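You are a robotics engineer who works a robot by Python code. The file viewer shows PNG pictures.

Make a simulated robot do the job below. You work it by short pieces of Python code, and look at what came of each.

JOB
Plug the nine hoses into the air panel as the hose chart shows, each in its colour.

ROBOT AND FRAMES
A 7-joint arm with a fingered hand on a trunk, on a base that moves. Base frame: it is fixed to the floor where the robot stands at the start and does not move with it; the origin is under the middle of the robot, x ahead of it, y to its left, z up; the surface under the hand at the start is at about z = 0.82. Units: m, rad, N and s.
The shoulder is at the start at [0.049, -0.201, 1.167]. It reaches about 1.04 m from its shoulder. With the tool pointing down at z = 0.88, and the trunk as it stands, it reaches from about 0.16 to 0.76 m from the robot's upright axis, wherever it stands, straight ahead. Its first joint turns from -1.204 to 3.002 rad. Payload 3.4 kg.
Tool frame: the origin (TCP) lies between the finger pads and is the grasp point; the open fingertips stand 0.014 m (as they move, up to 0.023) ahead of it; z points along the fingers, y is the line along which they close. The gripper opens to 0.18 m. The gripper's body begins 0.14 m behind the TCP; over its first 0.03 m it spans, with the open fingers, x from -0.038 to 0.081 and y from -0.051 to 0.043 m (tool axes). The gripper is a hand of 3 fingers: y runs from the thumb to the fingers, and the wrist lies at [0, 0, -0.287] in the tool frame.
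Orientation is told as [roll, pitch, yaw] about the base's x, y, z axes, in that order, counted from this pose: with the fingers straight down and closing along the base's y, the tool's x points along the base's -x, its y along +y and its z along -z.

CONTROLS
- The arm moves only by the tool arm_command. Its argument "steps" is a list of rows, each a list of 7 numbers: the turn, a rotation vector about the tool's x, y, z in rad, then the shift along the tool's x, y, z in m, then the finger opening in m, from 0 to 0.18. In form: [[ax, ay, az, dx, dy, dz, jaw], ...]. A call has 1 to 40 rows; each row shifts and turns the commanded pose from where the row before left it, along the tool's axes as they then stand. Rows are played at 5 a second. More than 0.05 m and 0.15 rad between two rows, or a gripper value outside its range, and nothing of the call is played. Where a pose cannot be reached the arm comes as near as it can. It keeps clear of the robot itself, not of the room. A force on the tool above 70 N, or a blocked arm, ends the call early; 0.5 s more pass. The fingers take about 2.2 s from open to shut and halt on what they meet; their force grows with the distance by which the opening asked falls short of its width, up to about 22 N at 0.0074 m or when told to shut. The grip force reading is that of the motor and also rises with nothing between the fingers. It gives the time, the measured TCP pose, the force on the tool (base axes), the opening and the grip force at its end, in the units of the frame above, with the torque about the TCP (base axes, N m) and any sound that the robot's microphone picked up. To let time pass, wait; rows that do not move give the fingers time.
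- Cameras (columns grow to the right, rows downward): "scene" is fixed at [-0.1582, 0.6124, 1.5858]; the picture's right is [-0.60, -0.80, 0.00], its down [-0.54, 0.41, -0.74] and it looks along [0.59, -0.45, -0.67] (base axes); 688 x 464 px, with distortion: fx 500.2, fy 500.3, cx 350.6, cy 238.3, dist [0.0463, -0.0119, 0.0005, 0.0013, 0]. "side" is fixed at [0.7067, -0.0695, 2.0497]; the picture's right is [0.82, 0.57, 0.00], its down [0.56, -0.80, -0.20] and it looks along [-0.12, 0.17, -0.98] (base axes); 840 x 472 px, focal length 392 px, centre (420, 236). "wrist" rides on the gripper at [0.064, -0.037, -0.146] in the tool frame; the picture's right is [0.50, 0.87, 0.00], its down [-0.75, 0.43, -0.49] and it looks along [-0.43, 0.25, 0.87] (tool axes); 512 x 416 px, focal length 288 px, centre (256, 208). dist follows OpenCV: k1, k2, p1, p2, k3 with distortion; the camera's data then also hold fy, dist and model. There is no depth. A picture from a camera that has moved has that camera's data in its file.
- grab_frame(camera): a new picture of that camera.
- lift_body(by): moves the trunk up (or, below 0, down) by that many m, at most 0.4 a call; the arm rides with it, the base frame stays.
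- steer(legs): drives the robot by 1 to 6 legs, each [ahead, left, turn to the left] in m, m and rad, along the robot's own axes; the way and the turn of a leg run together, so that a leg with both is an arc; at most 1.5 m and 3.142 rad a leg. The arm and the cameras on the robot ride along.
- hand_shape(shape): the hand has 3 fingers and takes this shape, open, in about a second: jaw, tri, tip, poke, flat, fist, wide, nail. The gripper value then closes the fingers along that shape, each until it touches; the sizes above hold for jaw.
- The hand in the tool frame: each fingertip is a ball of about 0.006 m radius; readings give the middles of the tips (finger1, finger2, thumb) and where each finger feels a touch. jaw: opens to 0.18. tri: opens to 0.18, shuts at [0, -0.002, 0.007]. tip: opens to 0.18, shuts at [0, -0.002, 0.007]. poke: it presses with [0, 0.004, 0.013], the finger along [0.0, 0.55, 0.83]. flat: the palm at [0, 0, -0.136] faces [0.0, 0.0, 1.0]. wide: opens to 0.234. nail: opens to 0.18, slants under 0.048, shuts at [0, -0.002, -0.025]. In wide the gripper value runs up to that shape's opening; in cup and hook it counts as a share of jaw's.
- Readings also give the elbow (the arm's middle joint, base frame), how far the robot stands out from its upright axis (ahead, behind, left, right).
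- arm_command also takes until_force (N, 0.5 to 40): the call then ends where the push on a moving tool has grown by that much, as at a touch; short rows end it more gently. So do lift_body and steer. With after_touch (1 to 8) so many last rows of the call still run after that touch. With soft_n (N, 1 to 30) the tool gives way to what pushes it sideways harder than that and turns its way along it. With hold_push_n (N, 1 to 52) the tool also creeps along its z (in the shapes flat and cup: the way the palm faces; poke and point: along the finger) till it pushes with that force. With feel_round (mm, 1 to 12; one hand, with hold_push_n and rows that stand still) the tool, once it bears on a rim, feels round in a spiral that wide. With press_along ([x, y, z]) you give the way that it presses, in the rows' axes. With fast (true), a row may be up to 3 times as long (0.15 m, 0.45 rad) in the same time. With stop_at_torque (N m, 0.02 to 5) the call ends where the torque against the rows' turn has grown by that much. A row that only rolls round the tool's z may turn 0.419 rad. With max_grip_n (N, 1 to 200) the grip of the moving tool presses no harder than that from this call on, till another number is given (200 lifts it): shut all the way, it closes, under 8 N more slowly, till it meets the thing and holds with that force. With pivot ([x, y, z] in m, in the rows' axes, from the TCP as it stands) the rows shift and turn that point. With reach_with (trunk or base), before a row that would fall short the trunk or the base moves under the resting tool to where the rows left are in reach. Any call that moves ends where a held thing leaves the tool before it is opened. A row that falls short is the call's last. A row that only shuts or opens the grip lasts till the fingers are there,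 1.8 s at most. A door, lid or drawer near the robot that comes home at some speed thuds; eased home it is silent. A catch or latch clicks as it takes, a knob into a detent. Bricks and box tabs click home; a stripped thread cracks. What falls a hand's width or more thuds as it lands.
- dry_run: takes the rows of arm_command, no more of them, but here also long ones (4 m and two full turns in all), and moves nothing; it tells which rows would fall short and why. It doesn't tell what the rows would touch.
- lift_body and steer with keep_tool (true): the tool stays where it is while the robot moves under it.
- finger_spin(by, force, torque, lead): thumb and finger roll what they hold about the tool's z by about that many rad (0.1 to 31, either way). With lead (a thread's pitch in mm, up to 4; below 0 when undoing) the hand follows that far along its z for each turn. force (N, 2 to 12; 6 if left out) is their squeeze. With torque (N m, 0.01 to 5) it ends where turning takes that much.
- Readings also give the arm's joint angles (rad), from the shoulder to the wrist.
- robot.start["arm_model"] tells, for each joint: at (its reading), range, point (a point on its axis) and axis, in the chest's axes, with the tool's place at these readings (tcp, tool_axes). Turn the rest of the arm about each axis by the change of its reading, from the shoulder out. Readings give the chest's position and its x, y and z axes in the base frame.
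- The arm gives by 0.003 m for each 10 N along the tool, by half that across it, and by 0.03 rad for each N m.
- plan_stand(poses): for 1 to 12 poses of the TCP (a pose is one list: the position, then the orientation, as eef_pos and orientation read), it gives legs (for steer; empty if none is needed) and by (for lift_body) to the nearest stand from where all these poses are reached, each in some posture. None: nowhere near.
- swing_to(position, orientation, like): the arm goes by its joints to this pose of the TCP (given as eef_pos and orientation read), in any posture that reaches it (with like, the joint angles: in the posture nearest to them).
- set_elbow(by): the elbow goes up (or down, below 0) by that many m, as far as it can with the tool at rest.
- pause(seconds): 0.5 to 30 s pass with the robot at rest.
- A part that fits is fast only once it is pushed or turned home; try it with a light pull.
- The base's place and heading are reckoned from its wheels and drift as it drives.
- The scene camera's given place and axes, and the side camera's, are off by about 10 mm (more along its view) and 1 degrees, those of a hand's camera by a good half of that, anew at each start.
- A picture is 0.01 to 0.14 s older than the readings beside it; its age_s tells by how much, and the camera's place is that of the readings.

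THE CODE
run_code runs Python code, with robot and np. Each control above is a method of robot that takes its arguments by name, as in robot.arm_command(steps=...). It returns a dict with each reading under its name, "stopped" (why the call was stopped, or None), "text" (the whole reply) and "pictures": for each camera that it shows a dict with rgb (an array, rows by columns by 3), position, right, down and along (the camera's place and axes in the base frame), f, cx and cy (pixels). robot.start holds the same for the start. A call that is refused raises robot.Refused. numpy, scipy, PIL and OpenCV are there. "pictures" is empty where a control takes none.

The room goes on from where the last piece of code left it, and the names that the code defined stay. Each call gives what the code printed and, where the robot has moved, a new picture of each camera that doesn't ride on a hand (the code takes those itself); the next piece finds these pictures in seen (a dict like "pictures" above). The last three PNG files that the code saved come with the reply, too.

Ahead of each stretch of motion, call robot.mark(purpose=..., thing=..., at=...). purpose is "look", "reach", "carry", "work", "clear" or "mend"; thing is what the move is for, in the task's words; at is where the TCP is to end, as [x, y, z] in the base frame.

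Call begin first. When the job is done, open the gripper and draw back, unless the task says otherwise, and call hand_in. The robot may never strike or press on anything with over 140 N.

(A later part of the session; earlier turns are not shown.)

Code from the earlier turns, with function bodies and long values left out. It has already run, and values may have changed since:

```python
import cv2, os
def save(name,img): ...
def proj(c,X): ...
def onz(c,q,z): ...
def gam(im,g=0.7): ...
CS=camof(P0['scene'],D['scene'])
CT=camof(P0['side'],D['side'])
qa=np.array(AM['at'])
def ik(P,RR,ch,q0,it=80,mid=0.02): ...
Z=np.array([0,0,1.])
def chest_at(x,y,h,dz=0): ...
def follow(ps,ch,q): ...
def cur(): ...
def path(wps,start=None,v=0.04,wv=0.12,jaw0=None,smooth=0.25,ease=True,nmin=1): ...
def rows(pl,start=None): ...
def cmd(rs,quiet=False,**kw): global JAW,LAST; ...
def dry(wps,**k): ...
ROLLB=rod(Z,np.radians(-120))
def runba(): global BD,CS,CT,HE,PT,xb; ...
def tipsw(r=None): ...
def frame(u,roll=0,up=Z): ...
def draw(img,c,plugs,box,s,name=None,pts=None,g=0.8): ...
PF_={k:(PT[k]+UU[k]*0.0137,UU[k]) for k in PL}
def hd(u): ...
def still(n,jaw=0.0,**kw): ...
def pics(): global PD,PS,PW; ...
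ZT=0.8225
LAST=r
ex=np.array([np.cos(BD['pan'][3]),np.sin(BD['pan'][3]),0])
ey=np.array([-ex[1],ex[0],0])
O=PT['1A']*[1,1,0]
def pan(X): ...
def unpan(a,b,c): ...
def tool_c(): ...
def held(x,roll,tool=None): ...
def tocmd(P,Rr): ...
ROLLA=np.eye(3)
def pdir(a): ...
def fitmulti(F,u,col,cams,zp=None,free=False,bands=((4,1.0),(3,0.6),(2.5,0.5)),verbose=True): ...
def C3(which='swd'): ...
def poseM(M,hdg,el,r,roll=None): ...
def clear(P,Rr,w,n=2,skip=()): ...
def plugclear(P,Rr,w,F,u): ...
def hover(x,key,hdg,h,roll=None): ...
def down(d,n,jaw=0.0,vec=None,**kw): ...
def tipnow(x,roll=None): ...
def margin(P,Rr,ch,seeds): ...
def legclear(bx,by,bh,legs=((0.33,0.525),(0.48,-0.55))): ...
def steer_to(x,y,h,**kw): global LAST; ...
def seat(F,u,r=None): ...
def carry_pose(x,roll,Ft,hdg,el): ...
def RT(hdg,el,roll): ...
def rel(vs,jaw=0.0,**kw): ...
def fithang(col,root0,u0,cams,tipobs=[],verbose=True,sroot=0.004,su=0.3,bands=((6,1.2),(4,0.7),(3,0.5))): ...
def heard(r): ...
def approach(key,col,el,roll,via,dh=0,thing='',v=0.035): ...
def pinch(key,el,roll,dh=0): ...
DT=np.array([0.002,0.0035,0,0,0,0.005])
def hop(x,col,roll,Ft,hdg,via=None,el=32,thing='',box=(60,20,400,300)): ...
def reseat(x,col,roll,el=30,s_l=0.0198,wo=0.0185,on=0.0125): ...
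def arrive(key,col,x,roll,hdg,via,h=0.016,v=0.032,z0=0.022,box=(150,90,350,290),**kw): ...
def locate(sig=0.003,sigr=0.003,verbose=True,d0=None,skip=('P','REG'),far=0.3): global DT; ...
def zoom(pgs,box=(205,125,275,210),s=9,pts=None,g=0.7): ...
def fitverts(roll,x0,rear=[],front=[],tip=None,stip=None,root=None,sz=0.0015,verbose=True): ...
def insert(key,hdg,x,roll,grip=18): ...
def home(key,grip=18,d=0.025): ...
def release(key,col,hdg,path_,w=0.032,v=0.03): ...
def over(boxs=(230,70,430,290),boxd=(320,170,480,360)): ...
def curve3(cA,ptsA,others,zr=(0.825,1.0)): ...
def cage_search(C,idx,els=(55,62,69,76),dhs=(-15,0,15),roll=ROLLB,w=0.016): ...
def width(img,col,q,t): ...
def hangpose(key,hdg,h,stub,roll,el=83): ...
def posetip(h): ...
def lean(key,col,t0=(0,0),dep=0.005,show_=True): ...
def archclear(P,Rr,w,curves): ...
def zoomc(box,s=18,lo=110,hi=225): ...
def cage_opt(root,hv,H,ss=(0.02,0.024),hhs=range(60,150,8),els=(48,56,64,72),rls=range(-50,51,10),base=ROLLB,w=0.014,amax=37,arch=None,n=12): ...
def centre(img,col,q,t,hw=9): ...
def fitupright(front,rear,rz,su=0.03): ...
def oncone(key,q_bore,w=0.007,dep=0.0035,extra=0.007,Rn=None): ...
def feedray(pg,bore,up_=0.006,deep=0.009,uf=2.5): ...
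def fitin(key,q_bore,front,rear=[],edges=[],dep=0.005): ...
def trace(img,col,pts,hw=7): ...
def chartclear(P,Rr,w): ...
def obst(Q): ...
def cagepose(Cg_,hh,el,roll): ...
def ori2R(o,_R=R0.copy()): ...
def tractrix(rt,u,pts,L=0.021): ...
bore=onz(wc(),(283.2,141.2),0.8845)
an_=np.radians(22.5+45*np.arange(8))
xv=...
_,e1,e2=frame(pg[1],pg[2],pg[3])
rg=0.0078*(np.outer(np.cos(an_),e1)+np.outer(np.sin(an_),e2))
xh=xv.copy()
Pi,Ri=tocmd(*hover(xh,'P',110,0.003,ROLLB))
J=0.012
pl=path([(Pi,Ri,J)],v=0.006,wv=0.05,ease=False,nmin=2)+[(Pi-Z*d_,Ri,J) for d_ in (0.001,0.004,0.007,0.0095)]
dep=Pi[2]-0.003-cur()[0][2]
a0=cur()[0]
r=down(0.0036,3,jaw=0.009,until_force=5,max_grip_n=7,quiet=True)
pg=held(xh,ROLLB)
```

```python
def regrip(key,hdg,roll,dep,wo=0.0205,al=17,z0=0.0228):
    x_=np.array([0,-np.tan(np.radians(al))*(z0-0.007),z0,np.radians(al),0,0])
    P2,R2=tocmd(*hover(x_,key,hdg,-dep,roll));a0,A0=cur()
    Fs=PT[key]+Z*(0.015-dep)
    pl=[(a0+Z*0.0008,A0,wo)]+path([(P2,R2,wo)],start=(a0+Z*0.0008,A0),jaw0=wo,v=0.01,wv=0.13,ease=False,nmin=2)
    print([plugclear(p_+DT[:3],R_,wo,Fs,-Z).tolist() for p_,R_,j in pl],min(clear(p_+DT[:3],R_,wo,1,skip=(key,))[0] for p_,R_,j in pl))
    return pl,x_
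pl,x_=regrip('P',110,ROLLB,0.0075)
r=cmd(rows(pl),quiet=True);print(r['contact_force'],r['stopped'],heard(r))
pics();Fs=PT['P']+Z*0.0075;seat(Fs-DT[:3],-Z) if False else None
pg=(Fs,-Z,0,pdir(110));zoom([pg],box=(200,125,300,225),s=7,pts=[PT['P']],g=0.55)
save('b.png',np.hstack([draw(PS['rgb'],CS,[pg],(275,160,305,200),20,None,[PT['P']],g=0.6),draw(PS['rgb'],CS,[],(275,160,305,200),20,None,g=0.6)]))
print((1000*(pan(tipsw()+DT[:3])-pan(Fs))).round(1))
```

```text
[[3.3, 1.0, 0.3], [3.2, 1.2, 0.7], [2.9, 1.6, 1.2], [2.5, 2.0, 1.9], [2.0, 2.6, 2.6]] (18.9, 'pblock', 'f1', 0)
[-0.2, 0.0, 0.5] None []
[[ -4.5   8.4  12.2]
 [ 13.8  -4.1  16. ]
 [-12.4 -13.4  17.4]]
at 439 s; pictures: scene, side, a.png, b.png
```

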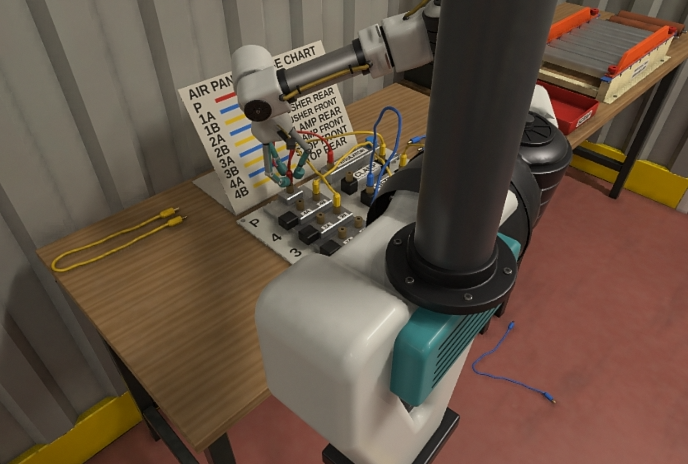

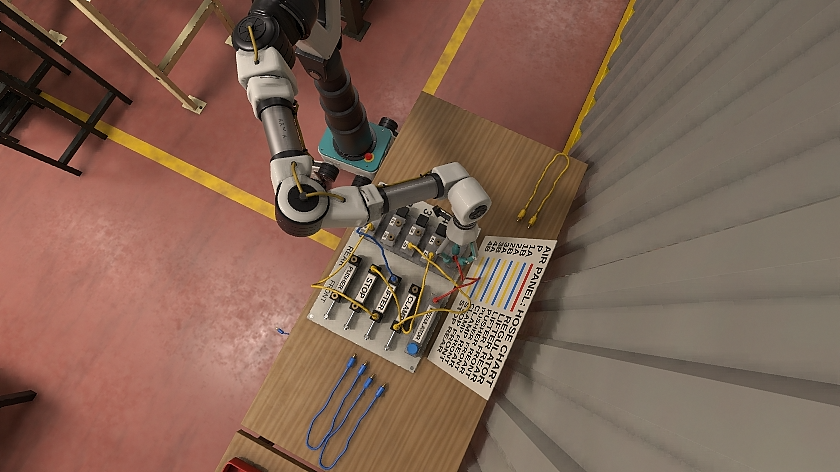

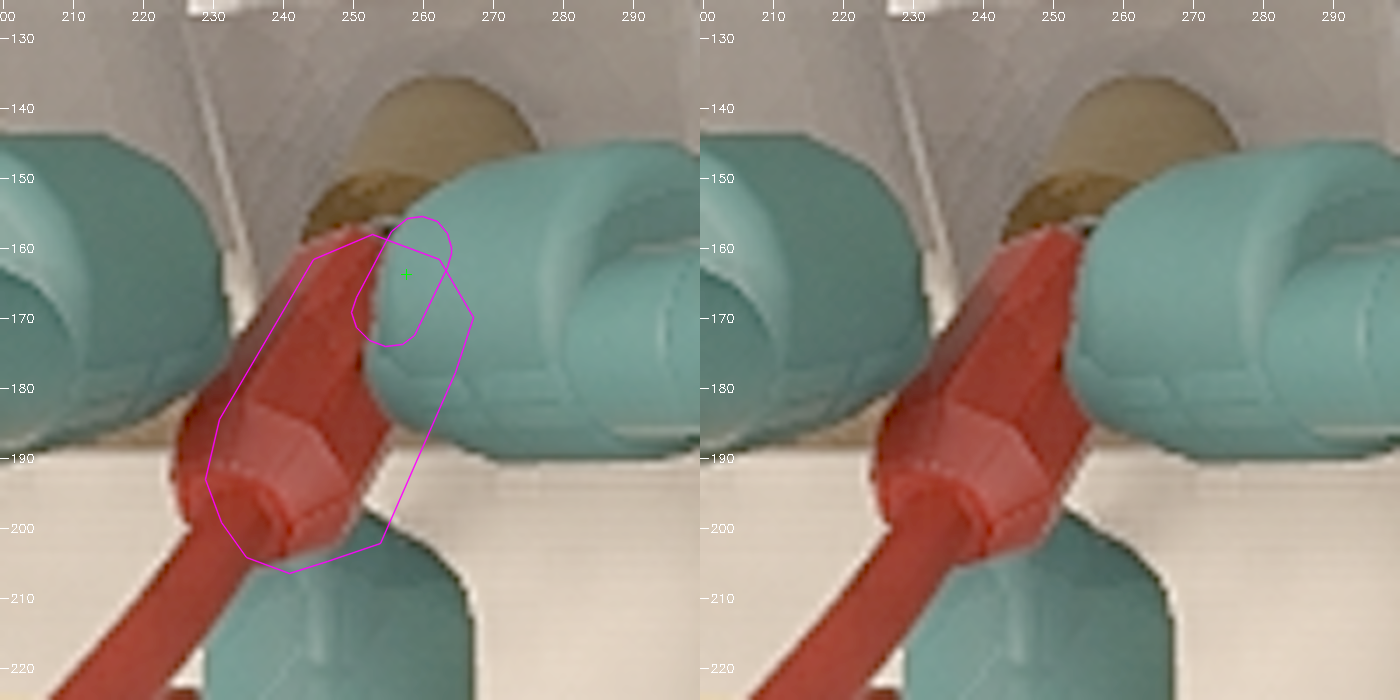

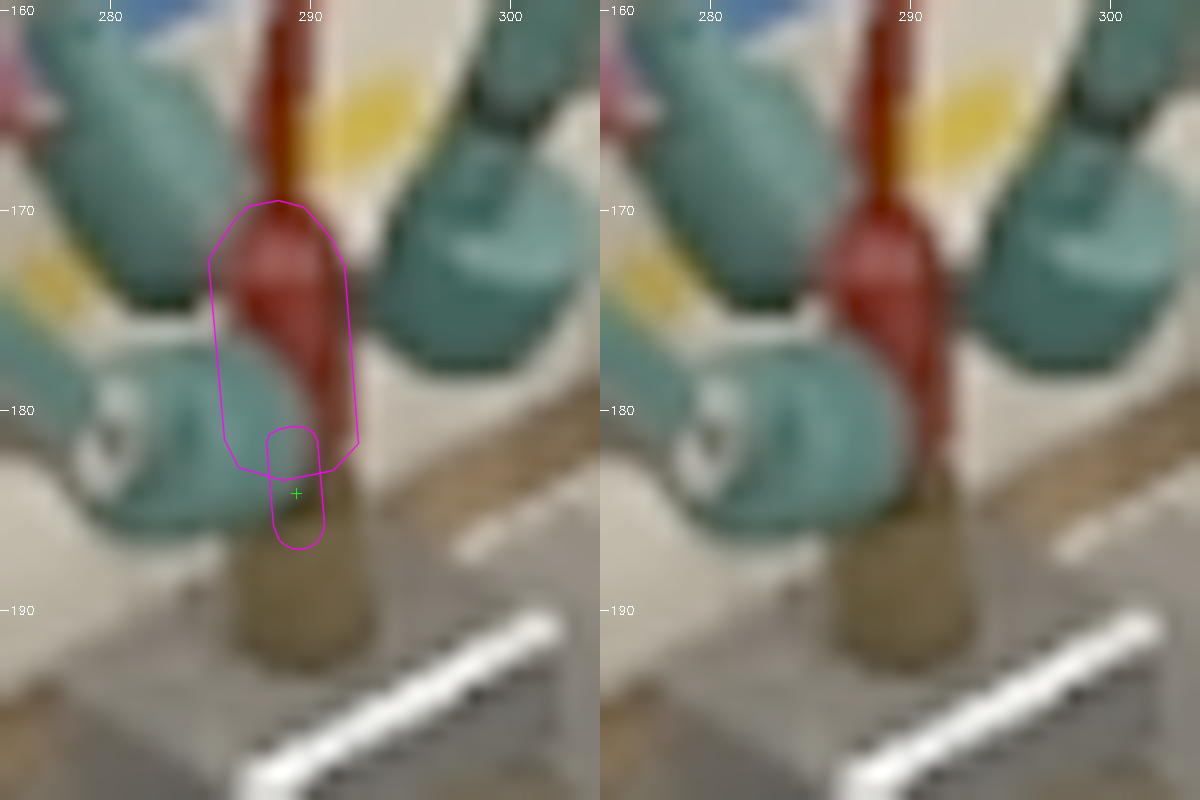

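```python
r=still(2,0.0,max_grip_n=12,quiet=True);print(r['contact_force'],r['grasp_force'],r['fingertips'],[l for l in r['text'].split('\n') if 'touch' in l])
ok=home('P',18,d=0.022);print(ok)
pics();pg=(PT['P'],-Z,0,pdir(110));zoom([pg],box=(200,125,300,225),s=7,pts=[PT['P']],g=0.55)
save('b.png',np.hstack([draw(PS['rgb'],CS,[pg],(275,160,305,200),20,None,[PT['P']],g=0.6),draw(PS['rgb'],CS,[],(275,160,305,200),20,None,g=0.6)]))
```

```text
[-1.1, 1.1, -0.6] 8.9 [[0.0118, 0.0073, 0.0071], [-0.0086, 0.005, 0.0076], [0.0001, -0.0117, 0.0055]] ['touch: [[0.0084, 0.0047, 0.0085], [-0.0048, 0.0035, 0.0067], [0.0013, -0.0079, 0.0066]]']
push [  0.4   2.4 -11.3] [-1.6, 0.2, 20.9] False ['heard: snap'] [[0.0082, 0.006, 0.0053], [-0.0094, 0.0031, 0.0057], [-0.0004, -0.0113, 0.005]]
True
at 441 s; pictures: scene, side, a.png, b.png
```

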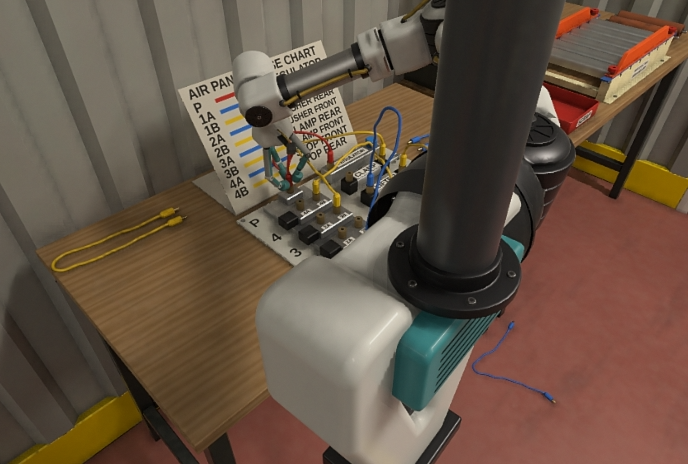

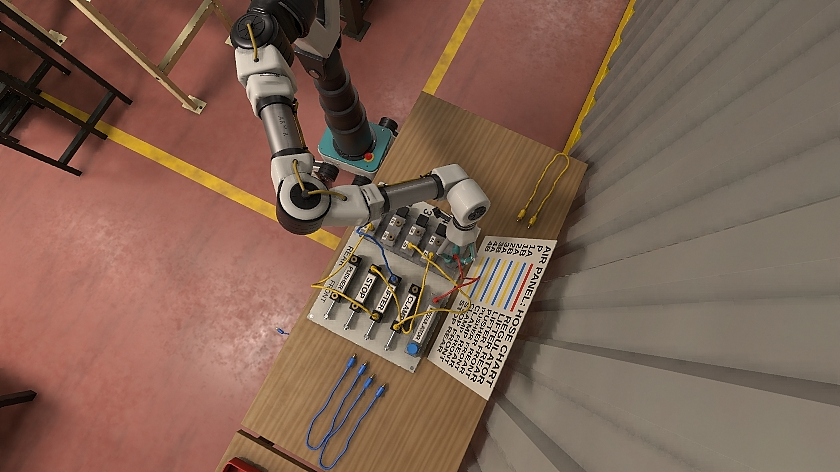

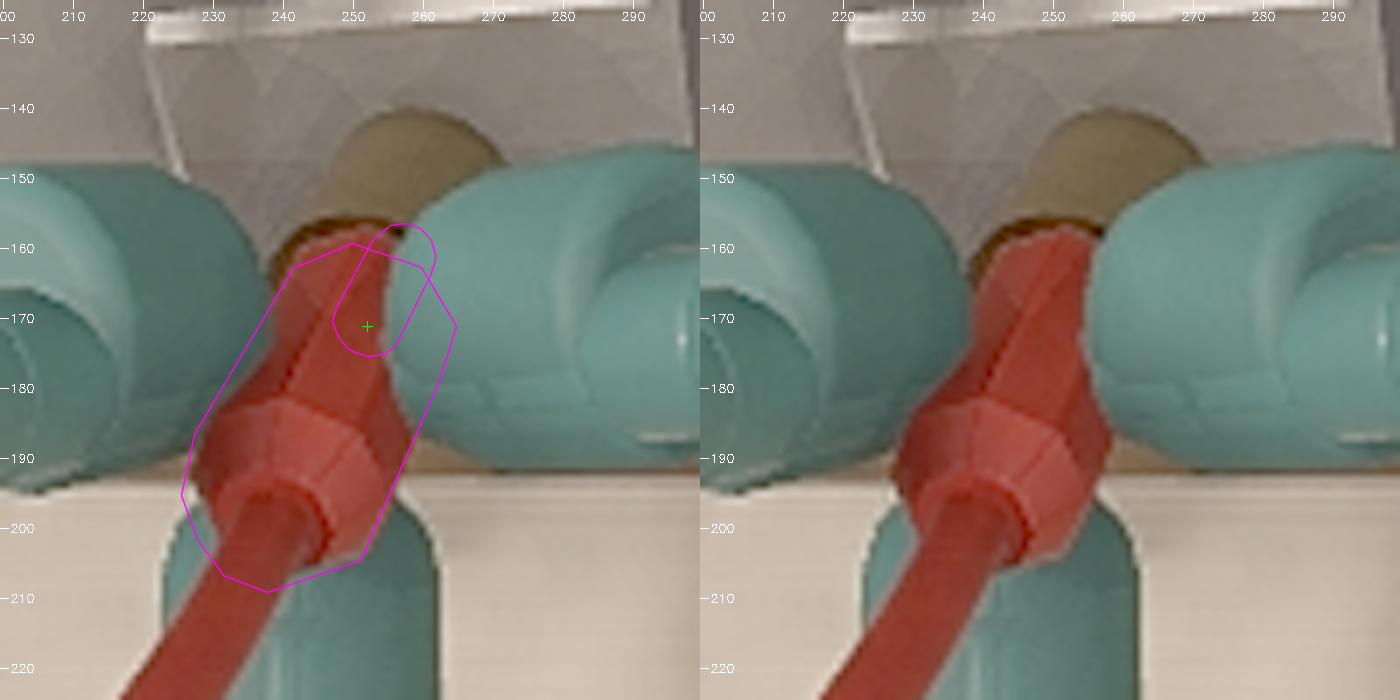

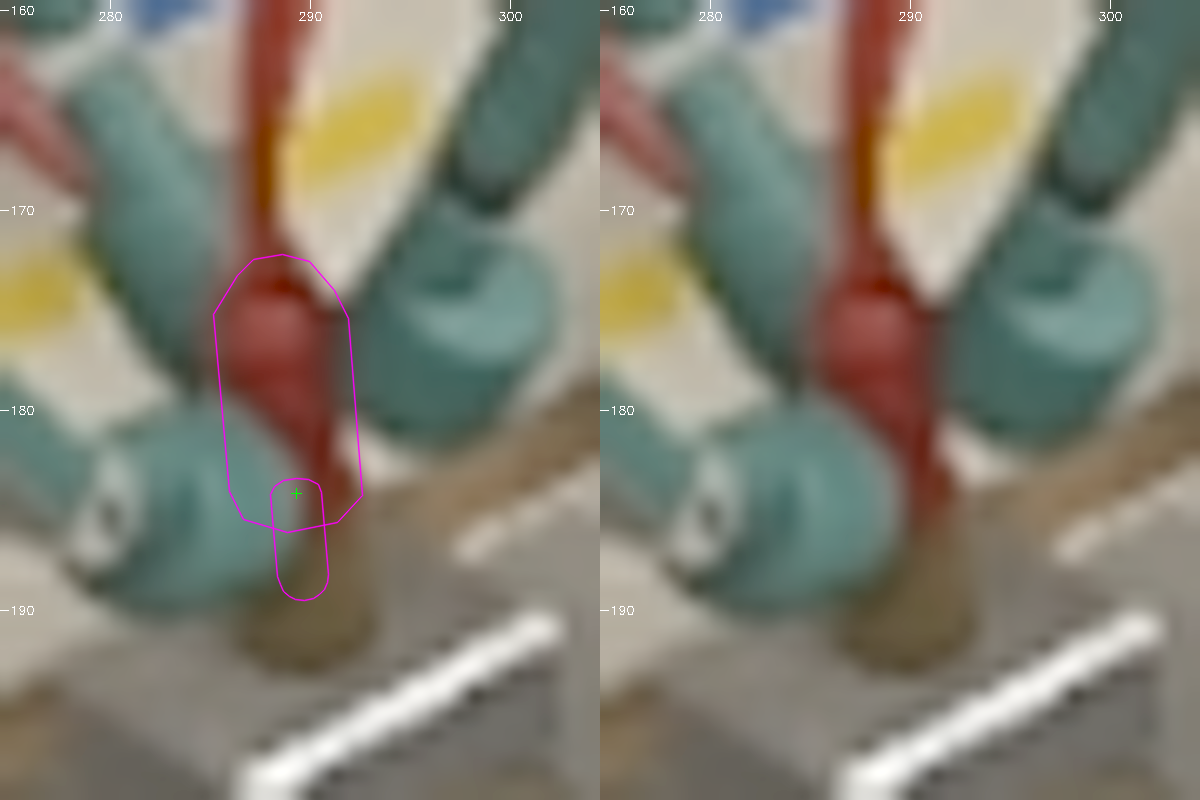

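```python
print(PF_.keys());print({k:(pan(v[0]).round(4),round(hd(v[1])-hd(ex))) for k,v in PF_.items() if k in('Y4a','Y4b','B3a','B3b','B4a','B4b')})
print(O,ex,ey,LAST['chest position'],LAST['trunk travel left (down, up)'])
```

```text
dict_keys(['B1a', 'B1b', 'B2a', 'B2b', 'B3a', 'B3b', 'B4a', 'B4b', 'Ra', 'Rb', 'Y1a', 'Y1b', 'Y2a', 'Y2b', 'Y3a', 'Y3b', 'Y4a', 'Y4b', 'Rh'])
{'B3a': (array([ 0.1203, -0.4228,  0.8302]), 90), 'B3b': (array([ 0.1606, -0.424 ,  0.8302]), 89), 'B4a': (array([ 0.2032, -0.4496,  0.8302]), 83), 'B4b': (array([ 0.242 , -0.4555,  0.8302]), 83), 'Y4a': (array([0.4022, 0.1961, 0.8302]), -101), 'Y4b': (array([0.4417, 0.1929, 0.8302]), -99)}
[0.424  0.1254 0.    ] [0.9892 0.1466 0.    ] [-0.1466  0.9892  0.    ] [0.0235, 0.4163, 1.2861] [-0.39, 0.152]
at 441 s; pictures: none, as the robot has not moved
```

```python
F,u=PF_['Y4a'];q0=np.array(LAST['joint angles'])
xp=np.array([0,-0.0073,0.0193,np.radians(42),0,0])
def tabclear(x,y): return round(float(-0.087-pan(np.array([x,y,0.]))[0]),3)
seeds=[q0,np.array(qa),np.array([0.8,0.8,-0.8,1.2,1.0,0.5,0]),np.array([1.2,0.9,-1.5,1.2,-1.0,1.0,0.]),np.array([1.0,1.0,-1.2,1.5,2.0,0.3,0.])]
res_=[]
Pp,Rp=poseM(np.r_[(F-u*0.0195)[:2],ZT+0.0028],-101,42,0.0158,ROLLA)
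Pi,Ri=hover(xp,'PF',-100,-0.008,ROLLA)
for bx_ in (0.0,0.05,0.1,0.15):
  for by_ in (0.1,0.2,0.3,0.4):
    for bh_ in (0.2,0.6,1.0,1.3):
      lc=legclear(bx_,by_,bh_)
      if lc<0.02 or tabclear(bx_,by_)<0.19: continue
      for dz in (0.0,0.1):
        ch=chest_at(bx_,by_,bh_,dz);m1=margin(Pp,Rp,ch,seeds[:3])
        if m1[0]<0.1: continue
        m2=margin(Pi,Ri,ch,seeds[:3]);print(bx_,by_,bh_,dz,lc,tabclear(bx_,by_),m1[0],m1[1].round(2),m2[0],None if m2[1] is None else m2[1].round(2))
```

```text
0.0 0.2 1.3 0.0 0.12 0.321 0.1 [ 1.6   0.9  -2.11  0.71  1.63 -1.91 -0.48] -1 None
0.0 0.3 1.0 0.0 0.087 0.307 0.11 [ 1.65  0.72 -2.14  0.86  1.6  -1.89 -0.45] -1 None
0.0 0.3 1.3 0.0 0.027 0.307 0.11 [-1.05  2.17  0.16  1.16  2.01 -1.58 -0.41] -1 None
0.0 0.3 1.3 0.1 0.027 0.307 0.28 [ 1.44  1.11 -2.06  0.98  1.58 -1.73 -0.36] -1 None
0.0 0.4 0.6 0.0 0.062 0.292 0.14 [ 1.56  0.26 -2.09  0.54  1.48 -1.87 -0.68] 0.34 [ 0.28  2.   -2.07  1.08  0.48  1.67  0.18]
0.0 0.4 1.3 0.0 0.02 0.292 0.46 [-0.69  2.   -0.14  1.41  1.85 -1.52 -0.35] -1 None
0.0 0.4 1.3 0.1 0.02 0.292 0.32 [ 1.41  1.37 -2.02  1.25  1.47 -1.69 -0.32] -1 None
0.05 0.2 1.3 0.1 0.107 0.272 0.22 [ 1.47  0.91 -2.09  0.87  1.69 -1.79 -0.29] 0.08 [-1.06 -0.1   1.77  1.65  1.9  -1.93 -1.71]
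0.05 0.3 1.0 0.0 0.06 0.257 0.1 [ 1.75  0.82 -2.18  1.19  1.66 -1.91 -0.23] -1 None
0.05 0.3 1.0 0.1 0.06 0.257 0.22 [ 1.52  0.73 -2.12  0.99  1.62 -1.78 -0.27] 0.05 [-1.11  0.29  1.53  1.07 -1.35  1.94  0.92]
0.05 0.4 0.6 0.0 0.021 0.243 0.14 [ 1.71  0.42 -2.19  1.05  1.63 -1.87 -0.37] 0.35 [ 0.2   2.04 -2.14  1.22  0.54  1.66  0.02]
0.05 0.4 0.6 0.1 0.021 0.243 0.23 [ 1.49  0.34 -2.11  0.81  1.52 -1.78 -0.43] 0.38 [-0.1   1.81 -2.03  1.18  0.77  1.63 -0.11]
0.1 0.2 1.0 0.1 0.117 0.223 0.17 [ 1.49  0.47 -2.12  0.76  1.72 -1.84 -0.26] 0.1 [-1.05  0.03  1.53  1.54 -1.34  1.88  1.15]
0.1 0.2 1.3 0.0 0.094 0.223 0.1 [-1.05  2.31  0.29  1.31  2.11 -1.64 -0.16] -1 None
0.1 0.2 1.3 0.1 0.094 0.223 0.22 [ 1.54  0.99 -2.11  1.17  1.71 -1.79 -0.08] 0.05 [-1.06 -0.21  1.79  1.72  1.91 -1.96 -1.75]
0.1 0.3 0.6 0.0 0.036 0.208 0.1 [ 1.69  0.2  -2.2   0.92  1.75 -1.91 -0.3 ] 0.35 [-0.16  2.22 -1.97  1.76  0.63  1.48 -0.24]
0.1 0.3 0.6 0.1 0.036 0.208 0.15 [ 1.43  0.09 -2.09  0.58  1.56 -1.85 -0.42] 0.55 [-0.24  2.02 -1.86  1.71  0.75  1.37 -0.3 ]
0.1 0.3 1.0 0.0 0.033 0.208 0.1 [ 1.82  0.87 -2.21  1.42  1.72 -1.91 -0.06] -1 None
0.1 0.3 1.0 0.1 0.033 0.208 0.22 [ 1.58  0.8  -2.14  1.26  1.65 -1.79 -0.08] 0.03 [-1.13  0.18  1.54  1.14 -1.35  1.96  0.89]
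at 441 s; pictures: none, as the robot has not moved
```

```python
def cp(Fp,hh,el,roll=ROLLA,x=None): return carry_pose(xp if x is None else x,roll,unpan(*Fp),hh,el)
xg=np.array([0,-0.0048,0.0228,np.radians(17),0,0])
seq=[cur(),(unpan(0.40,0.26,0.95),RT(-110,65,ROLLA)),(Pp,Rp),cp((0.36,0.2,0.9),-115,65),cp((0.24,0.14,0.96),-180,105),cp((0.12,0.02,0.97),120,128),hover(xp,'2B',100,-0.008,ROLLA),hover(xg,'2B',100,-0.015,ROLLA),
     (unpan(0.2,0.12,0.97),RT(60,80,ROLLA)),cp((0.44,0.24,0.83),35,42),cp((0.33,0.27,0.92),80,75),cp((0.1,0.24,0.98),170,115),cp((-0.06,0.05,1.0),-110,130),cp((-0.07,-0.15,1.0),-100,132),hover(xp,'PF',-100,-0.008,ROLLA),hover(xg,'PF',-100,-0.015,ROLLA)]
for st in [(0.03,0.40,0.65,0.12),(0.02,0.42,0.8,0.12),(0.02,0.42,0.8,0.06),(0.05,0.36,0.7,0.12)]:
    print(st,legclear(*st[:3]));ch=chest_at(*st)
    q_=margin(*seq[1],ch,[q0])[1]
    for o in follow(seq[1:],ch,q_): print('  ',o)
```

```text
(0.03, 0.4, 0.65, 0.12) 0.033
   (array([ 1.4 ,  0.32, -2.07,  0.6 ,  1.47, -1.75, -0.54]), np.float64(0.0), np.float64(0.26), array([0.53, 0.41, 1.17]))
   (array([ 1.78,  0.82, -2.06,  1.41,  1.69, -1.61, -0.08]), np.float64(0.0), np.float64(0.32), array([0.57, 0.23, 1.3 ]))
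   (array([ 1.92,  1.7 , -1.96,  2.43,  1.19, -1.42,  1.29]), np.float64(0.0), np.float64(0.08), array([ 0.41, -0.05,  1.27]))
   (array([ 1.37,  1.78, -1.81,  2.51,  0.77, -1.95,  2.63]), np.float64(0.149), np.float64(0.0), array([ 0.38, -0.07,  1.29]))
   (array([ 1.24,  1.71, -2.  ,  2.51,  0.7 , -1.87,  3.  ]), np.float64(0.113), np.float64(0.0), array([ 0.4 , -0.05,  1.29]))
   (array([ 1.46,  2.11, -1.94,  2.51,  0.95, -1.44,  2.5 ]), np.float64(0.074), np.float64(0.0), array([ 0.26, -0.11,  1.31]))
   (array([ 1.93,  1.83, -1.91,  2.38,  1.46, -1.38,  3.  ]), np.float64(0.048), np.float64(0.0), array([ 0.37, -0.07,  1.26]))
   (array([ 0.04,  0.55,  0.16,  1.87,  0.65, -1.01,  3.  ]), np.float64(0.222), np.float64(0.0), array([0.33, 0.11, 0.96]))
   (array([ 0.55,  1.07, -0.35,  1.94,  1.29, -1.62,  2.79]), np.float64(0.0), np.float64(0.21), array([0.48, 0.07, 1.13]))
   (array([ 1.05,  1.56, -1.3 ,  2.51,  0.86, -1.79,  2.14]), np.float64(0.262), np.float64(0.0), array([ 0.45, -0.02,  1.27]))
   (array([ 0.75,  2.57, -2.12,  2.42, -0.13,  0.71,  0.58]), np.float64(0.472), np.float64(0.0), array([ 0.17, -0.04,  1.52]))
   (array([ 0.04,  2.23, -2.13,  1.82,  0.57,  1.4 , -0.24]), np.float64(0.012), np.float64(0.0), array([0.38, 0.01, 1.5 ]))
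   (array([-0.2 ,  1.71, -2.05,  1.09,  0.91,  1.7 , -0.12]), np.float64(0.0), np.float64(0.31), array([ 0.42, -0.04,  1.32]))
   (array([-0.22,  2.09, -1.82,  1.67,  0.82,  0.99, -0.18]), np.float64(0.0), np.float64(0.48), array([0.44, 0.02, 1.44]))
(0.02, 0.42, 0.8, 0.12) 0.01
   (array([ 1.46,  0.65, -2.09,  0.93,  1.49, -1.72, -0.4 ]), np.float64(0.0), np.float64(0.28), array([0.57, 0.39, 1.21]))
   (array([ 1.79,  1.1 , -2.05,  1.52,  1.62, -1.64, -0.07]), np.float64(0.0), np.float64(0.33), array([0.57, 0.23, 1.3 ]))
   (array([ 1.82,  1.98, -1.85,  2.46,  1.19, -1.43,  1.17]), np.float64(0.0), np.float64(0.06), array([ 0.37, -0.03,  1.26]))
   (array([ 1.24,  2.13, -1.81,  2.51,  0.66, -1.75,  2.55]), np.float64(0.179), np.float64(0.0), array([ 0.33, -0.04,  1.35]))
   (array([ 1.25,  1.98, -2.13,  2.51,  0.59, -1.74,  2.94]), np.float64(0.126), np.float64(0.0), array([ 0.37, -0.03,  1.32]))
   (array([ 1.24,  2.33, -1.91,  2.51,  0.93, -1.2 ,  2.46]), np.float64(0.067), np.float64(0.0), array([ 0.26, -0.06,  1.38]))
   (array([ 1.71,  2.08, -1.71,  2.38,  1.5 , -1.34,  3.  ]), np.float64(0.014), np.float64(0.0), array([ 0.34, -0.04,  1.28]))
   (array([ 2.97,  2.57, -2.57,  1.92,  0.73, -1.02,  2.98]), np.float64(0.096), np.float64(0.0), array([0.32, 0.12, 0.98]))
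   (array([ 1.84,  1.6 , -1.93,  2.  ,  1.58, -1.16,  2.78]), np.float64(0.106), np.float64(0.0), array([0.49, 0.06, 1.28]))
   (array([ 1.46,  2.19, -1.81,  2.51,  0.74, -1.65,  1.92]), np.float64(0.406), np.float64(0.0), array([ 0.3 , -0.06,  1.32]))
   (array([ 0.3 ,  2.56, -2.29,  2.41,  0.54,  0.93, -0.16]), np.float64(0.379), np.float64(0.0), array([0.31, 0.09, 1.59]))
   (array([-0.43,  1.89, -2.24,  1.71,  0.92,  1.8 , -0.58]), np.float64(0.0), np.float64(0.2), array([0.49, 0.08, 1.38]))
   (array([-0.72,  1.39, -2.01,  0.81,  1.36,  1.99, -0.12]), np.float64(0.0), np.float64(0.01), array([ 0.41, -0.  ,  1.23]))
   (array([-0.53,  1.87, -1.93,  1.54,  1.16,  1.31, -0.34]), np.float64(0.0), np.float64(0.35), array([0.5 , 0.08, 1.36]))
(0.02, 0.42, 0.8, 0.06) 0.01
   (array([ 1.6 ,  0.72, -2.14,  1.09,  1.52, -1.8 , -0.36]), np.float64(0.0), np.float64(0.21), array([0.58, 0.37, 1.19]))
   (array([ 1.93,  1.12, -2.09,  1.56,  1.66, -1.73, -0.08]), np.float64(0.0), np.float64(0.24), array([0.57, 0.22, 1.26]))
   (array([ 1.73,  1.97, -1.56,  2.46,  1.37, -1.52,  1.15]), np.float64(0.0), np.float64(0.05), array([ 0.38, -0.03,  1.22]))
   (array([ 1.12,  2.29, -1.44,  2.51,  0.93, -1.69,  2.49]), np.float64(0.217), np.float64(0.0), array([ 0.28, -0.04,  1.35]))
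   (array([ 1.24,  2.13, -1.92,  2.51,  0.72, -1.81,  2.82]), np.float64(0.184), np.float64(0.0), array([ 0.33, -0.04,  1.29]))
   (array([ 1.31,  2.44, -1.71,  2.51,  1.14, -1.35,  2.33]), np.float64(0.116), np.float64(0.0), array([ 0.21, -0.06,  1.32]))
   (array([ 1.43,  2.1 , -1.34,  2.38,  1.69, -1.33,  3.  ]), np.float64(0.015), np.float64(0.0), array([ 0.34, -0.04,  1.27]))
   (array([ 2.97,  2.57, -2.57,  2.  ,  0.75, -1.16,  3.  ]), np.float64(0.054), np.float64(0.0), array([0.32, 0.12, 0.92]))
   (array([ 2.01,  1.62, -1.92,  2.02,  1.64, -1.32,  2.79]), np.float64(0.061), np.float64(0.0), array([0.48, 0.06, 1.22]))
   (array([ 1.53,  2.2 , -1.38,  2.51,  1.22, -1.61,  1.86]), np.float64(0.342), np.float64(0.0), array([ 0.3 , -0.06,  1.26]))
   (array([ 2.49,  2.57, -0.96,  2.51,  2.45, -2.01, -0.62]), np.float64(0.335), np.float64(0.0), array([ 0.21, -0.01,  1.01]))
   (array([ 1.41,  2.57, -1.6 ,  1.74,  2.5 , -1.66, -1.89]), np.float64(0.203), np.float64(0.0), array([ 0.16, -0.06,  1.31]))
   (array([ 1.58,  2.29, -1.91,  0.83,  2.45, -1.79, -2.26]), np.float64(0.0), np.float64(0.0), array([ 0.26, -0.07,  1.24]))
   (array([ 1.13,  2.48, -1.84,  1.52,  2.4 , -1.15, -2.05]), np.float64(0.0), np.float64(0.08), array([ 0.21, -0.05,  1.37]))
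(0.05, 0.36, 0.7, 0.12) 0.039
   (array([ 1.43,  0.35, -2.1 ,  0.7 ,  1.53, -1.77, -0.43]), np.float64(0.0), np.float64(0.24), array([0.56, 0.39, 1.19]))
   (array([ 1.79,  0.83, -2.07,  1.47,  1.71, -1.61,  0.01]), np.float64(0.0), np.float64(0.31), array([0.6 , 0.21, 1.31]))
   (array([ 1.89,  1.69, -1.96,  2.5 ,  1.16, -1.45,  1.42]), np.float64(0.0), np.float64(0.01), array([ 0.46, -0.06,  1.27]))
   (array([ 1.38,  1.72, -1.83,  2.51,  0.84, -2.01,  2.79]), np.float64(0.17), np.float64(0.0), array([ 0.44, -0.07,  1.29]))
   (array([ 1.28,  1.66, -2.05,  2.51,  0.78, -1.95,  3.  ]), np.float64(0.142), np.float64(0.0), array([ 0.46, -0.06,  1.28]))
   (array([ 1.46,  2.13, -2.  ,  2.51,  0.9 , -1.49,  2.62]), np.float64(0.122), np.float64(0.0), array([ 0.3 , -0.14,  1.31]))
   (array([ 2.1 ,  1.86, -2.07,  2.46,  1.41, -1.44,  3.  ]), np.float64(0.084), np.float64(0.0), array([ 0.41, -0.09,  1.24]))
   (array([ 0.57,  1.4 , -1.21,  1.83, -0.  , -0.39,  3.  ]), np.float64(0.485), np.float64(0.0), array([ 0.5 , -0.01,  1.21]))
   (array([ 0.49,  1.02, -0.27,  2.01,  1.24, -1.68,  2.87]), np.float64(0.001), np.float64(0.0), array([0.51, 0.06, 1.11]))
   (array([ 1.32,  1.38, -1.55,  2.51,  0.93, -1.91,  2.32]), np.float64(0.245), np.float64(0.0), array([0.53, 0.02, 1.25]))
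   (array([ 0.66,  2.57, -2.24,  2.51, -0.  ,  0.62,  0.36]), np.float64(0.569), np.float64(0.0), array([ 0.23, -0.06,  1.54]))
   (array([-0.27,  2.17, -2.11,  1.99,  0.74,  1.48, -0.51]), np.float64(0.006), np.float64(0.0), array([0.47, 0.02, 1.48]))
   (array([-0.27,  1.77, -2.03,  1.33,  0.93,  1.63, -0.25]), np.float64(0.0), np.float64(0.38), array([ 0.47, -0.05,  1.34]))
   (array([-0.31,  2.12, -1.83,  1.85,  0.97,  0.98, -0.34]), np.float64(0.0), np.float64(0.45), array([0.49, 0.01, 1.45]))
at 441 s; pictures: none, as the robot has not moved
```

```python
import itertools
def standscan(poses,xs,ys,hs,dzs,seed,n=14,ref=None,wd=0.0,minleg=0.03):
    out=[];ref=ref or LAST['robot x, y, heading']
    for st in itertools.product(xs,ys,hs,dzs):
        if legclear(*st[:3])<minleg or tabclear(*st[:2])<0.19: continue
        ch=chest_at(*st);q=seed;ms=[];qs=[]
        for P_,R_ in poses:
            q,e,m,el=ik(P_,R_,ch,q,it=40)
            if e>1e-3: ms.append(-1);break
            ms.append(round(float(m),2));qs.append(q.round(2))
        if min(ms)>0: out.append((round(min(min(ms),0.4)-wd*(np.hypot(st[0]-ref[0],st[1]-ref[1])+0.25*abs(st[2]-ref[2])),2),st,ms,qs))
    out.sort(key=lambda o:-o[0])
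    for o in out[:n]: print(o[0],o[1],o[2],o[3][0])
    return out
qA=q0.copy();qA[6]+=0.2
print('pick');o1=standscan([(Pp,Rp)],(-0.05,0,0.03),(0.42,0.5,0.6,0.7),(0.2,0.4,0.6,0.8),(0.12,0.2),np.array([1.4,0.32,-2.07,0.6,1.47,-1.75,-0.54]),wd=0.3)
for t_ in (80,100,120):
    print('2B',t_);o2=standscan([hover(xp,'2B',t_,0.03,ROLLA),hover(xp,'2B',t_,-0.008,ROLLA),hover(xg,'2B',t_,-0.015,ROLLA)],(-0.15,-0.08,0.0),(0.42,0.52,0.62),(-0.1,0.2,0.5),(0.12,0.2),np.array([1.4,1.3,-2.0,2.0,1.2,-1.5,2.0]),wd=0.3,n=7)
```

```text
pick
0.3 (-0.05, 0.6, 0.8, 0.12) [0.43] [ 1.36  0.88 -2.02  0.82  1.33 -1.58 -0.66]
0.29 (-0.05, 0.7, 0.6, 0.12) [0.51] [ 1.33  0.69 -1.99  0.58  1.26 -1.5  -0.85]
0.29 (0, 0.7, 0.6, 0.12) [0.42] [ 1.42  0.91 -2.03  1.09  1.21 -1.59 -0.59]
0.29 (0, 0.7, 0.6, 0.2) [0.55] [ 1.22  0.75 -1.98  0.79  1.23 -1.46 -0.65]
0.29 (0.03, 0.7, 0.6, 0.2) [0.51] [ 1.26  0.86 -2.    1.03  1.19 -1.5  -0.51]
0.27 (-0.05, 0.7, 0.8, 0.12) [0.51] [ 1.33  1.06 -1.99  0.91  1.26 -1.5  -0.71]
0.27 (0, 0.7, 0.8, 0.12) [0.44] [ 1.38  1.21 -2.01  1.25  1.2  -1.57 -0.53]
0.27 (0, 0.7, 0.8, 0.2) [0.59] [ 1.18  1.06 -1.97  1.01  1.25 -1.42 -0.54]
0.27 (0.03, 0.7, 0.6, 0.12) [0.38] [ 1.44  0.99 -2.04  1.27  1.19 -1.63 -0.49]
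0.27 (0.03, 0.7, 0.8, 0.12) [0.41] [ 1.39  1.28 -2.01  1.4   1.18 -1.6  -0.44]
0.27 (0.03, 0.7, 0.8, 0.2) [0.56] [ 1.19  1.14 -1.98  1.2   1.21 -1.45 -0.43]
2B 80
0.32 (-0.15, 0.52, -0.1, 0.2) [0.4, 0.43, 0.65] [ 1.56  0.49 -2.04  1.34  1.11 -1.61  2.5 ]
0.32 (-0.15, 0.62, 0.2, 0.2) [0.46, 0.52, 0.71] [ 1.52  1.08 -2.    1.53  0.98 -1.54  2.44]
0.32 (-0.08, 0.62, 0.2, 0.2) [0.39, 0.43, 0.7] [ 1.49  1.24 -1.99  1.79  0.91 -1.61  2.55]
0.31 (-0.08, 0.62, -0.1, 0.2) [0.41, 0.45, 0.7] [ 1.55  0.79 -2.02  1.59  0.96 -1.59  2.48]
0.3 (-0.15, 0.62, -0.1, 0.12) [0.41, 0.45, 0.62] [ 1.69  0.66 -2.05  1.39  1.11 -1.6   2.32]
0.3 (-0.15, 0.62, -0.1, 0.2) [0.49, 0.53, 0.72] [ 1.53  0.62 -2.01  1.27  1.03 -1.52  2.34]
0.3 (-0.15, 0.62, 0.5, 0.2) [0.5, 0.46, 0.7] [ 1.44  1.51 -1.97  1.69  0.95 -1.51  2.49]
2B 100
0.34 (-0.15, 0.52, 0.2, 0.2) [0.44, 0.49, 0.7] [ 1.5   1.1  -2.    1.84  0.78 -1.56  2.43]
0.33 (-0.08, 0.62, 0.2, 0.12) [0.41, 0.47, 0.65] [ 1.61  1.47 -1.98  2.08  0.72 -1.6   2.23]
0.33 (-0.08, 0.62, 0.2, 0.2) [0.54, 0.59, 0.7] [ 1.41  1.39 -1.97  1.97  0.63 -1.47  2.35]
0.32 (-0.15, 0.42, -0.1, 0.2) [0.39, 0.42, 0.66] [ 1.56  0.48 -2.05  1.63  0.93 -1.61  2.48]
0.32 (-0.15, 0.52, -0.1, 0.12) [0.42, 0.45, 0.65] [ 1.71  0.7  -2.06  1.73  0.95 -1.59  2.32]
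0.32 (-0.15, 0.52, -0.1, 0.2) [0.48, 0.51, 0.72] [ 1.53  0.67 -2.02  1.62  0.83 -1.53  2.34]
0.32 (-0.15, 0.52, 0.5, 0.2) [0.48, 0.46, 0.69] [ 1.39  1.52 -1.97  1.98  0.73 -1.53  2.48]
2B 120
0.35 (-0.15, 0.42, 0.2, 0.2) [0.45, 0.5, 0.66] [ 1.45  1.07 -2.    2.02  0.59 -1.56  2.34]
0.34 (-0.15, 0.52, 0.2, 0.12) [0.42, 0.47, 0.66] [ 1.6   1.34 -1.97  2.1   0.62 -1.5   2.08]
0.34 (-0.15, 0.52, 0.2, 0.2) [0.53, 0.6, 0.69] [ 1.41  1.27 -1.96  1.98  0.51 -1.39  2.19]
0.34 (-0.08, 0.42, -0.1, 0.2) [0.39, 0.42, 0.62] [ 1.47  0.76 -2.04  2.05  0.57 -1.62  2.35]
0.33 (-0.15, 0.42, -0.1, 0.12) [0.45, 0.47, 0.67] [ 1.69  0.69 -2.04  1.95  0.79 -1.56  2.23]
0.33 (-0.15, 0.42, -0.1, 0.2) [0.49, 0.53, 0.72] [ 1.5   0.66 -2.01  1.83  0.64 -1.51  2.25]
0.33 (-0.08, 0.52, -0.1, 0.2) [0.49, 0.57, 0.7] [ 1.42  0.98 -1.98  2.02  0.48 -1.47  2.17]
at 441 s; pictures: none, as the robot has not moved
```

```python
release('P','R',110,[(ey*0.02+Z*0.05-ex*0.005,None),(ey*0.06+Z*0.085-ex*0.015,None)],w=0.032)
print(pan(cur()[0]),chartclear(*tool_c(),0.032))
F,u=PF_['Y4a'];P1,R1=tocmd(*poseM(F-u*0.019+Z*0.006,-101,42,0.021,ROLLA))
robot.mark(purpose='reach',thing='last yellow hose, front plug',at=[float(v) for v in P1])
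r=steer_to(0.03,0.385,0.68)
pics();over(boxs=(230,70,430,290),boxd=(290,170,500,360))
save('b.png',cv2.resize(gam(PW['rgb'],0.8),None,fx=2,fy=2,interpolation=cv2.INTER_CUBIC));print(pan(cur()[0]),LAST['chest position'])
```

```text
eased [0.2, 1.0, 4.0] []
[-0.1, 0.2, -0.1] None []
[0.25   0.0314 0.9873] 117.0
t 446.6 p [0.7158, 0.4572, 0.9887] o [-0.157, -0.259, -0.103] F [0.4, -0.4, -0.4] T [-0.01, 0.05, 0.0] w 0.0311 g 0.0 stop None
  q [1.813, 0.944, -1.958, 1.902, 1.393, -1.532, 0.173] tips [[0.0194, 0.0108, 0.0073], [-0.0197, 0.0112, 0.0084], [0.0002, -0.022, 0.0067]]
base [0.0313, 0.3814, 0.667]
[0.3373 0.2854 0.9887] [0.0432, 0.3832, 1.287]
at 447 s; pictures: scene, side, a.png, b.png
```

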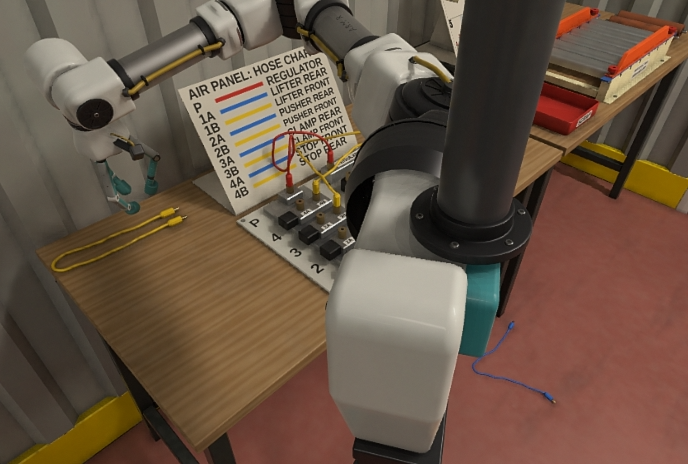

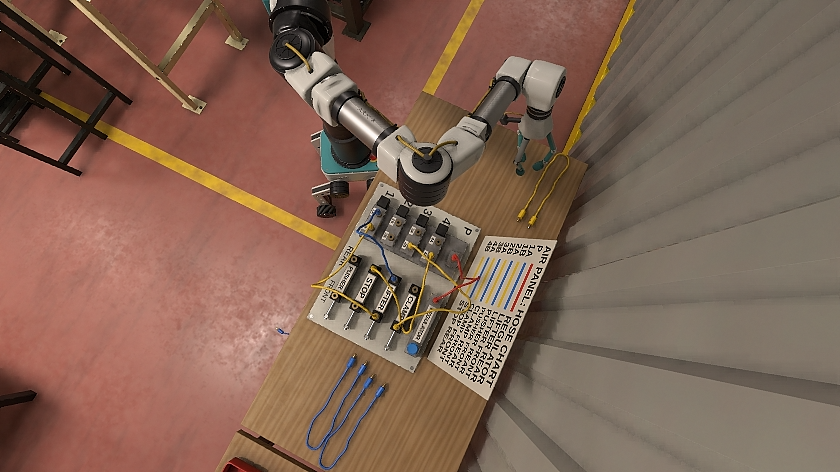

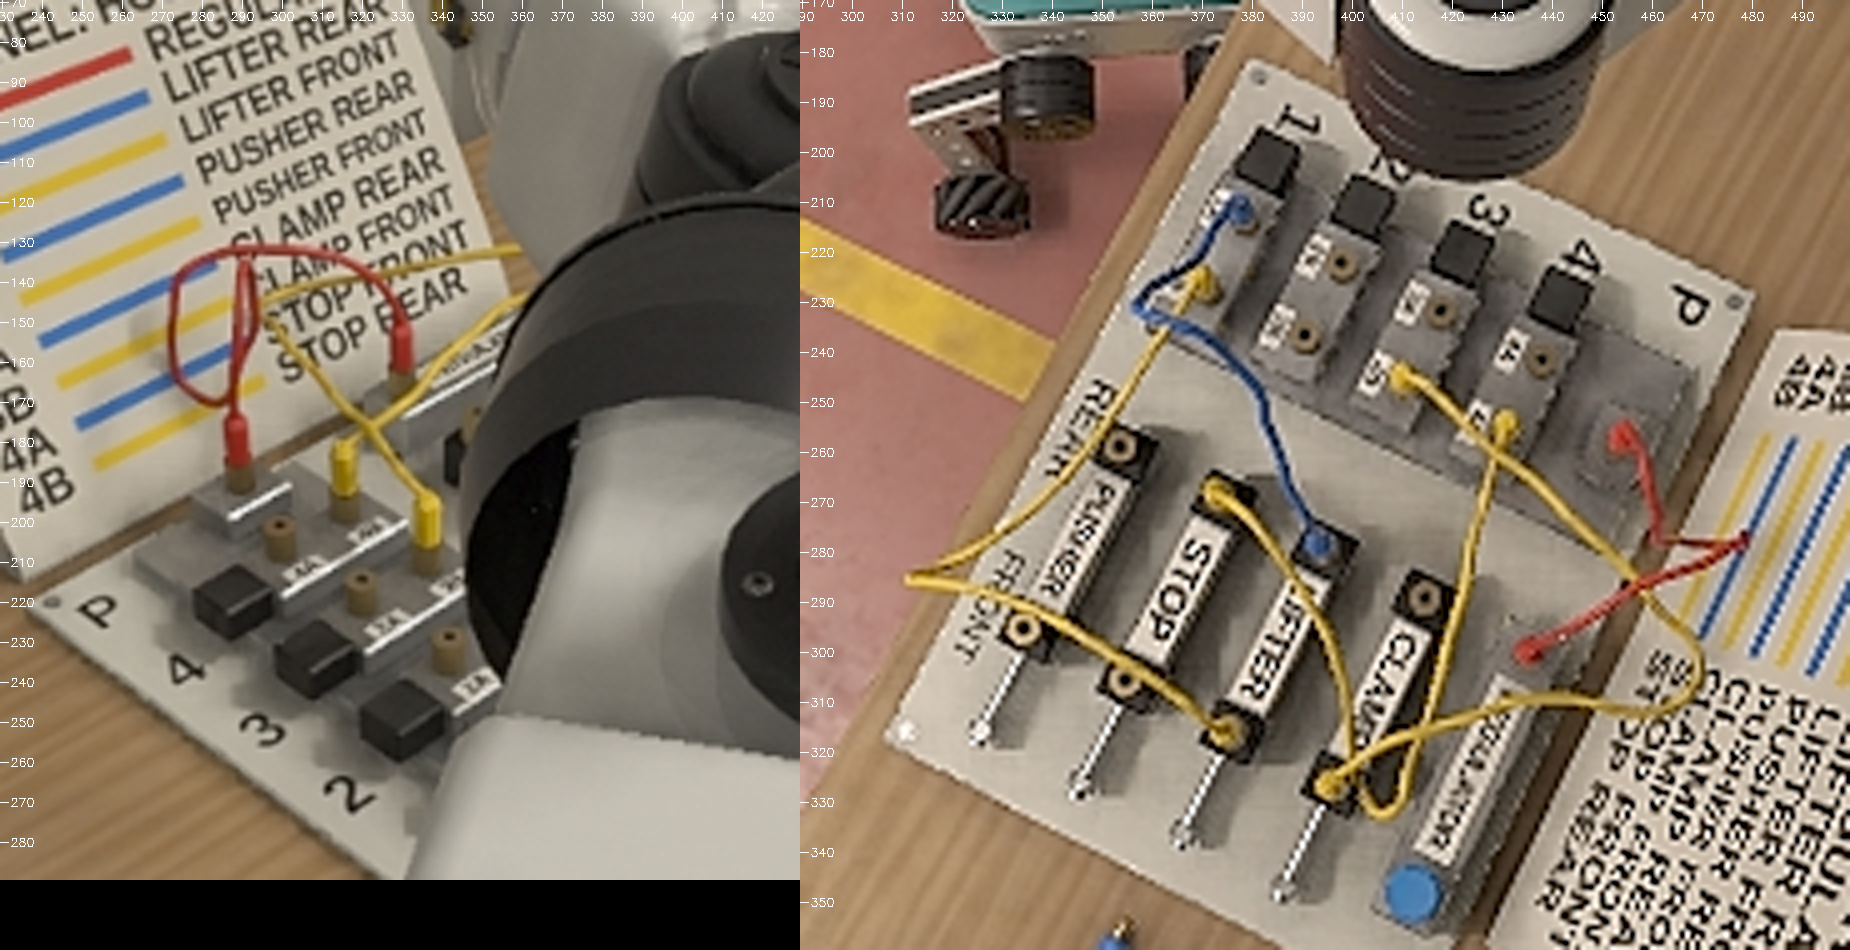

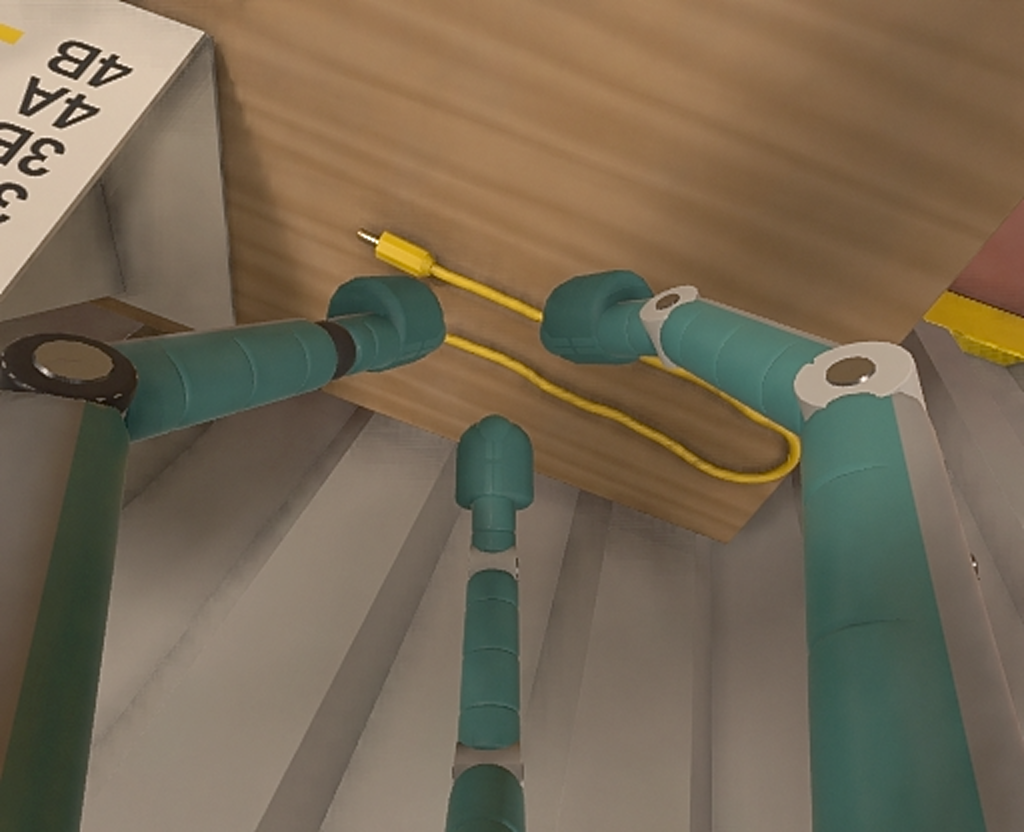

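```python
draw(PD['rgb'],CT,[],(500,0,700,260),4,'a.png',[unpan(x_w,y_w,0.0) for x_w in (0.55,0.6,0.65) for y_w in (0.7,0.9,1.1)]+[unpan(0.53,y_w,ZT) for y_w in (0,0.2,0.47)])
for q in [(566,150),(598,75),(630,2)]: print(pan(onz(CT,q,0.0)).round(3))
F,u=PF_['Y4a'];Fw,uw=fitmulti(F,u,'Y',C3('w'),bands=((10,2.0),(6,1.4),(4,1.0),(3,0.6)))
Pp,Rp=poseM(np.r_[(F-u*0.0195)[:2],ZT+0.0028],-101,42,0.0158,ROLLA);print('wrist',pan(Pp-Rp[:,2]*0.287))
r=dry([(unpan(0.40,0.245,0.90),RT(-104,55,ROLLA),0.03),(*tocmd(Pp,Rp),0.03)],v=0.035)
```

```text
[0.589 0.963 0.   ]
[0.583 1.486 0.   ]
[0.581 2.043 0.   ]
F [0.4038 0.1895 0.8302] hdg(panel) -96.4 pitch -0.0 rms [('w', 650, 0.19)]
wrist [0.4467 0.4245 1.0279]
9 would fall short: row 8, 9 (row 8: the arm is stretched; short by 0.014 m and 0.052 rad; the last pose is in reach with the trunk moved by -0.15 m; with reach_with the robot looks for a place from which the rows are in reach)
fingertips at the last pose, as now bent (base frame): [[0.772, 0.397, 0.823], [0.811, 0.395, 0.822], [0.79, 0.374, 0.847]]
at 447 s; pictures: scene, side, a.png
```

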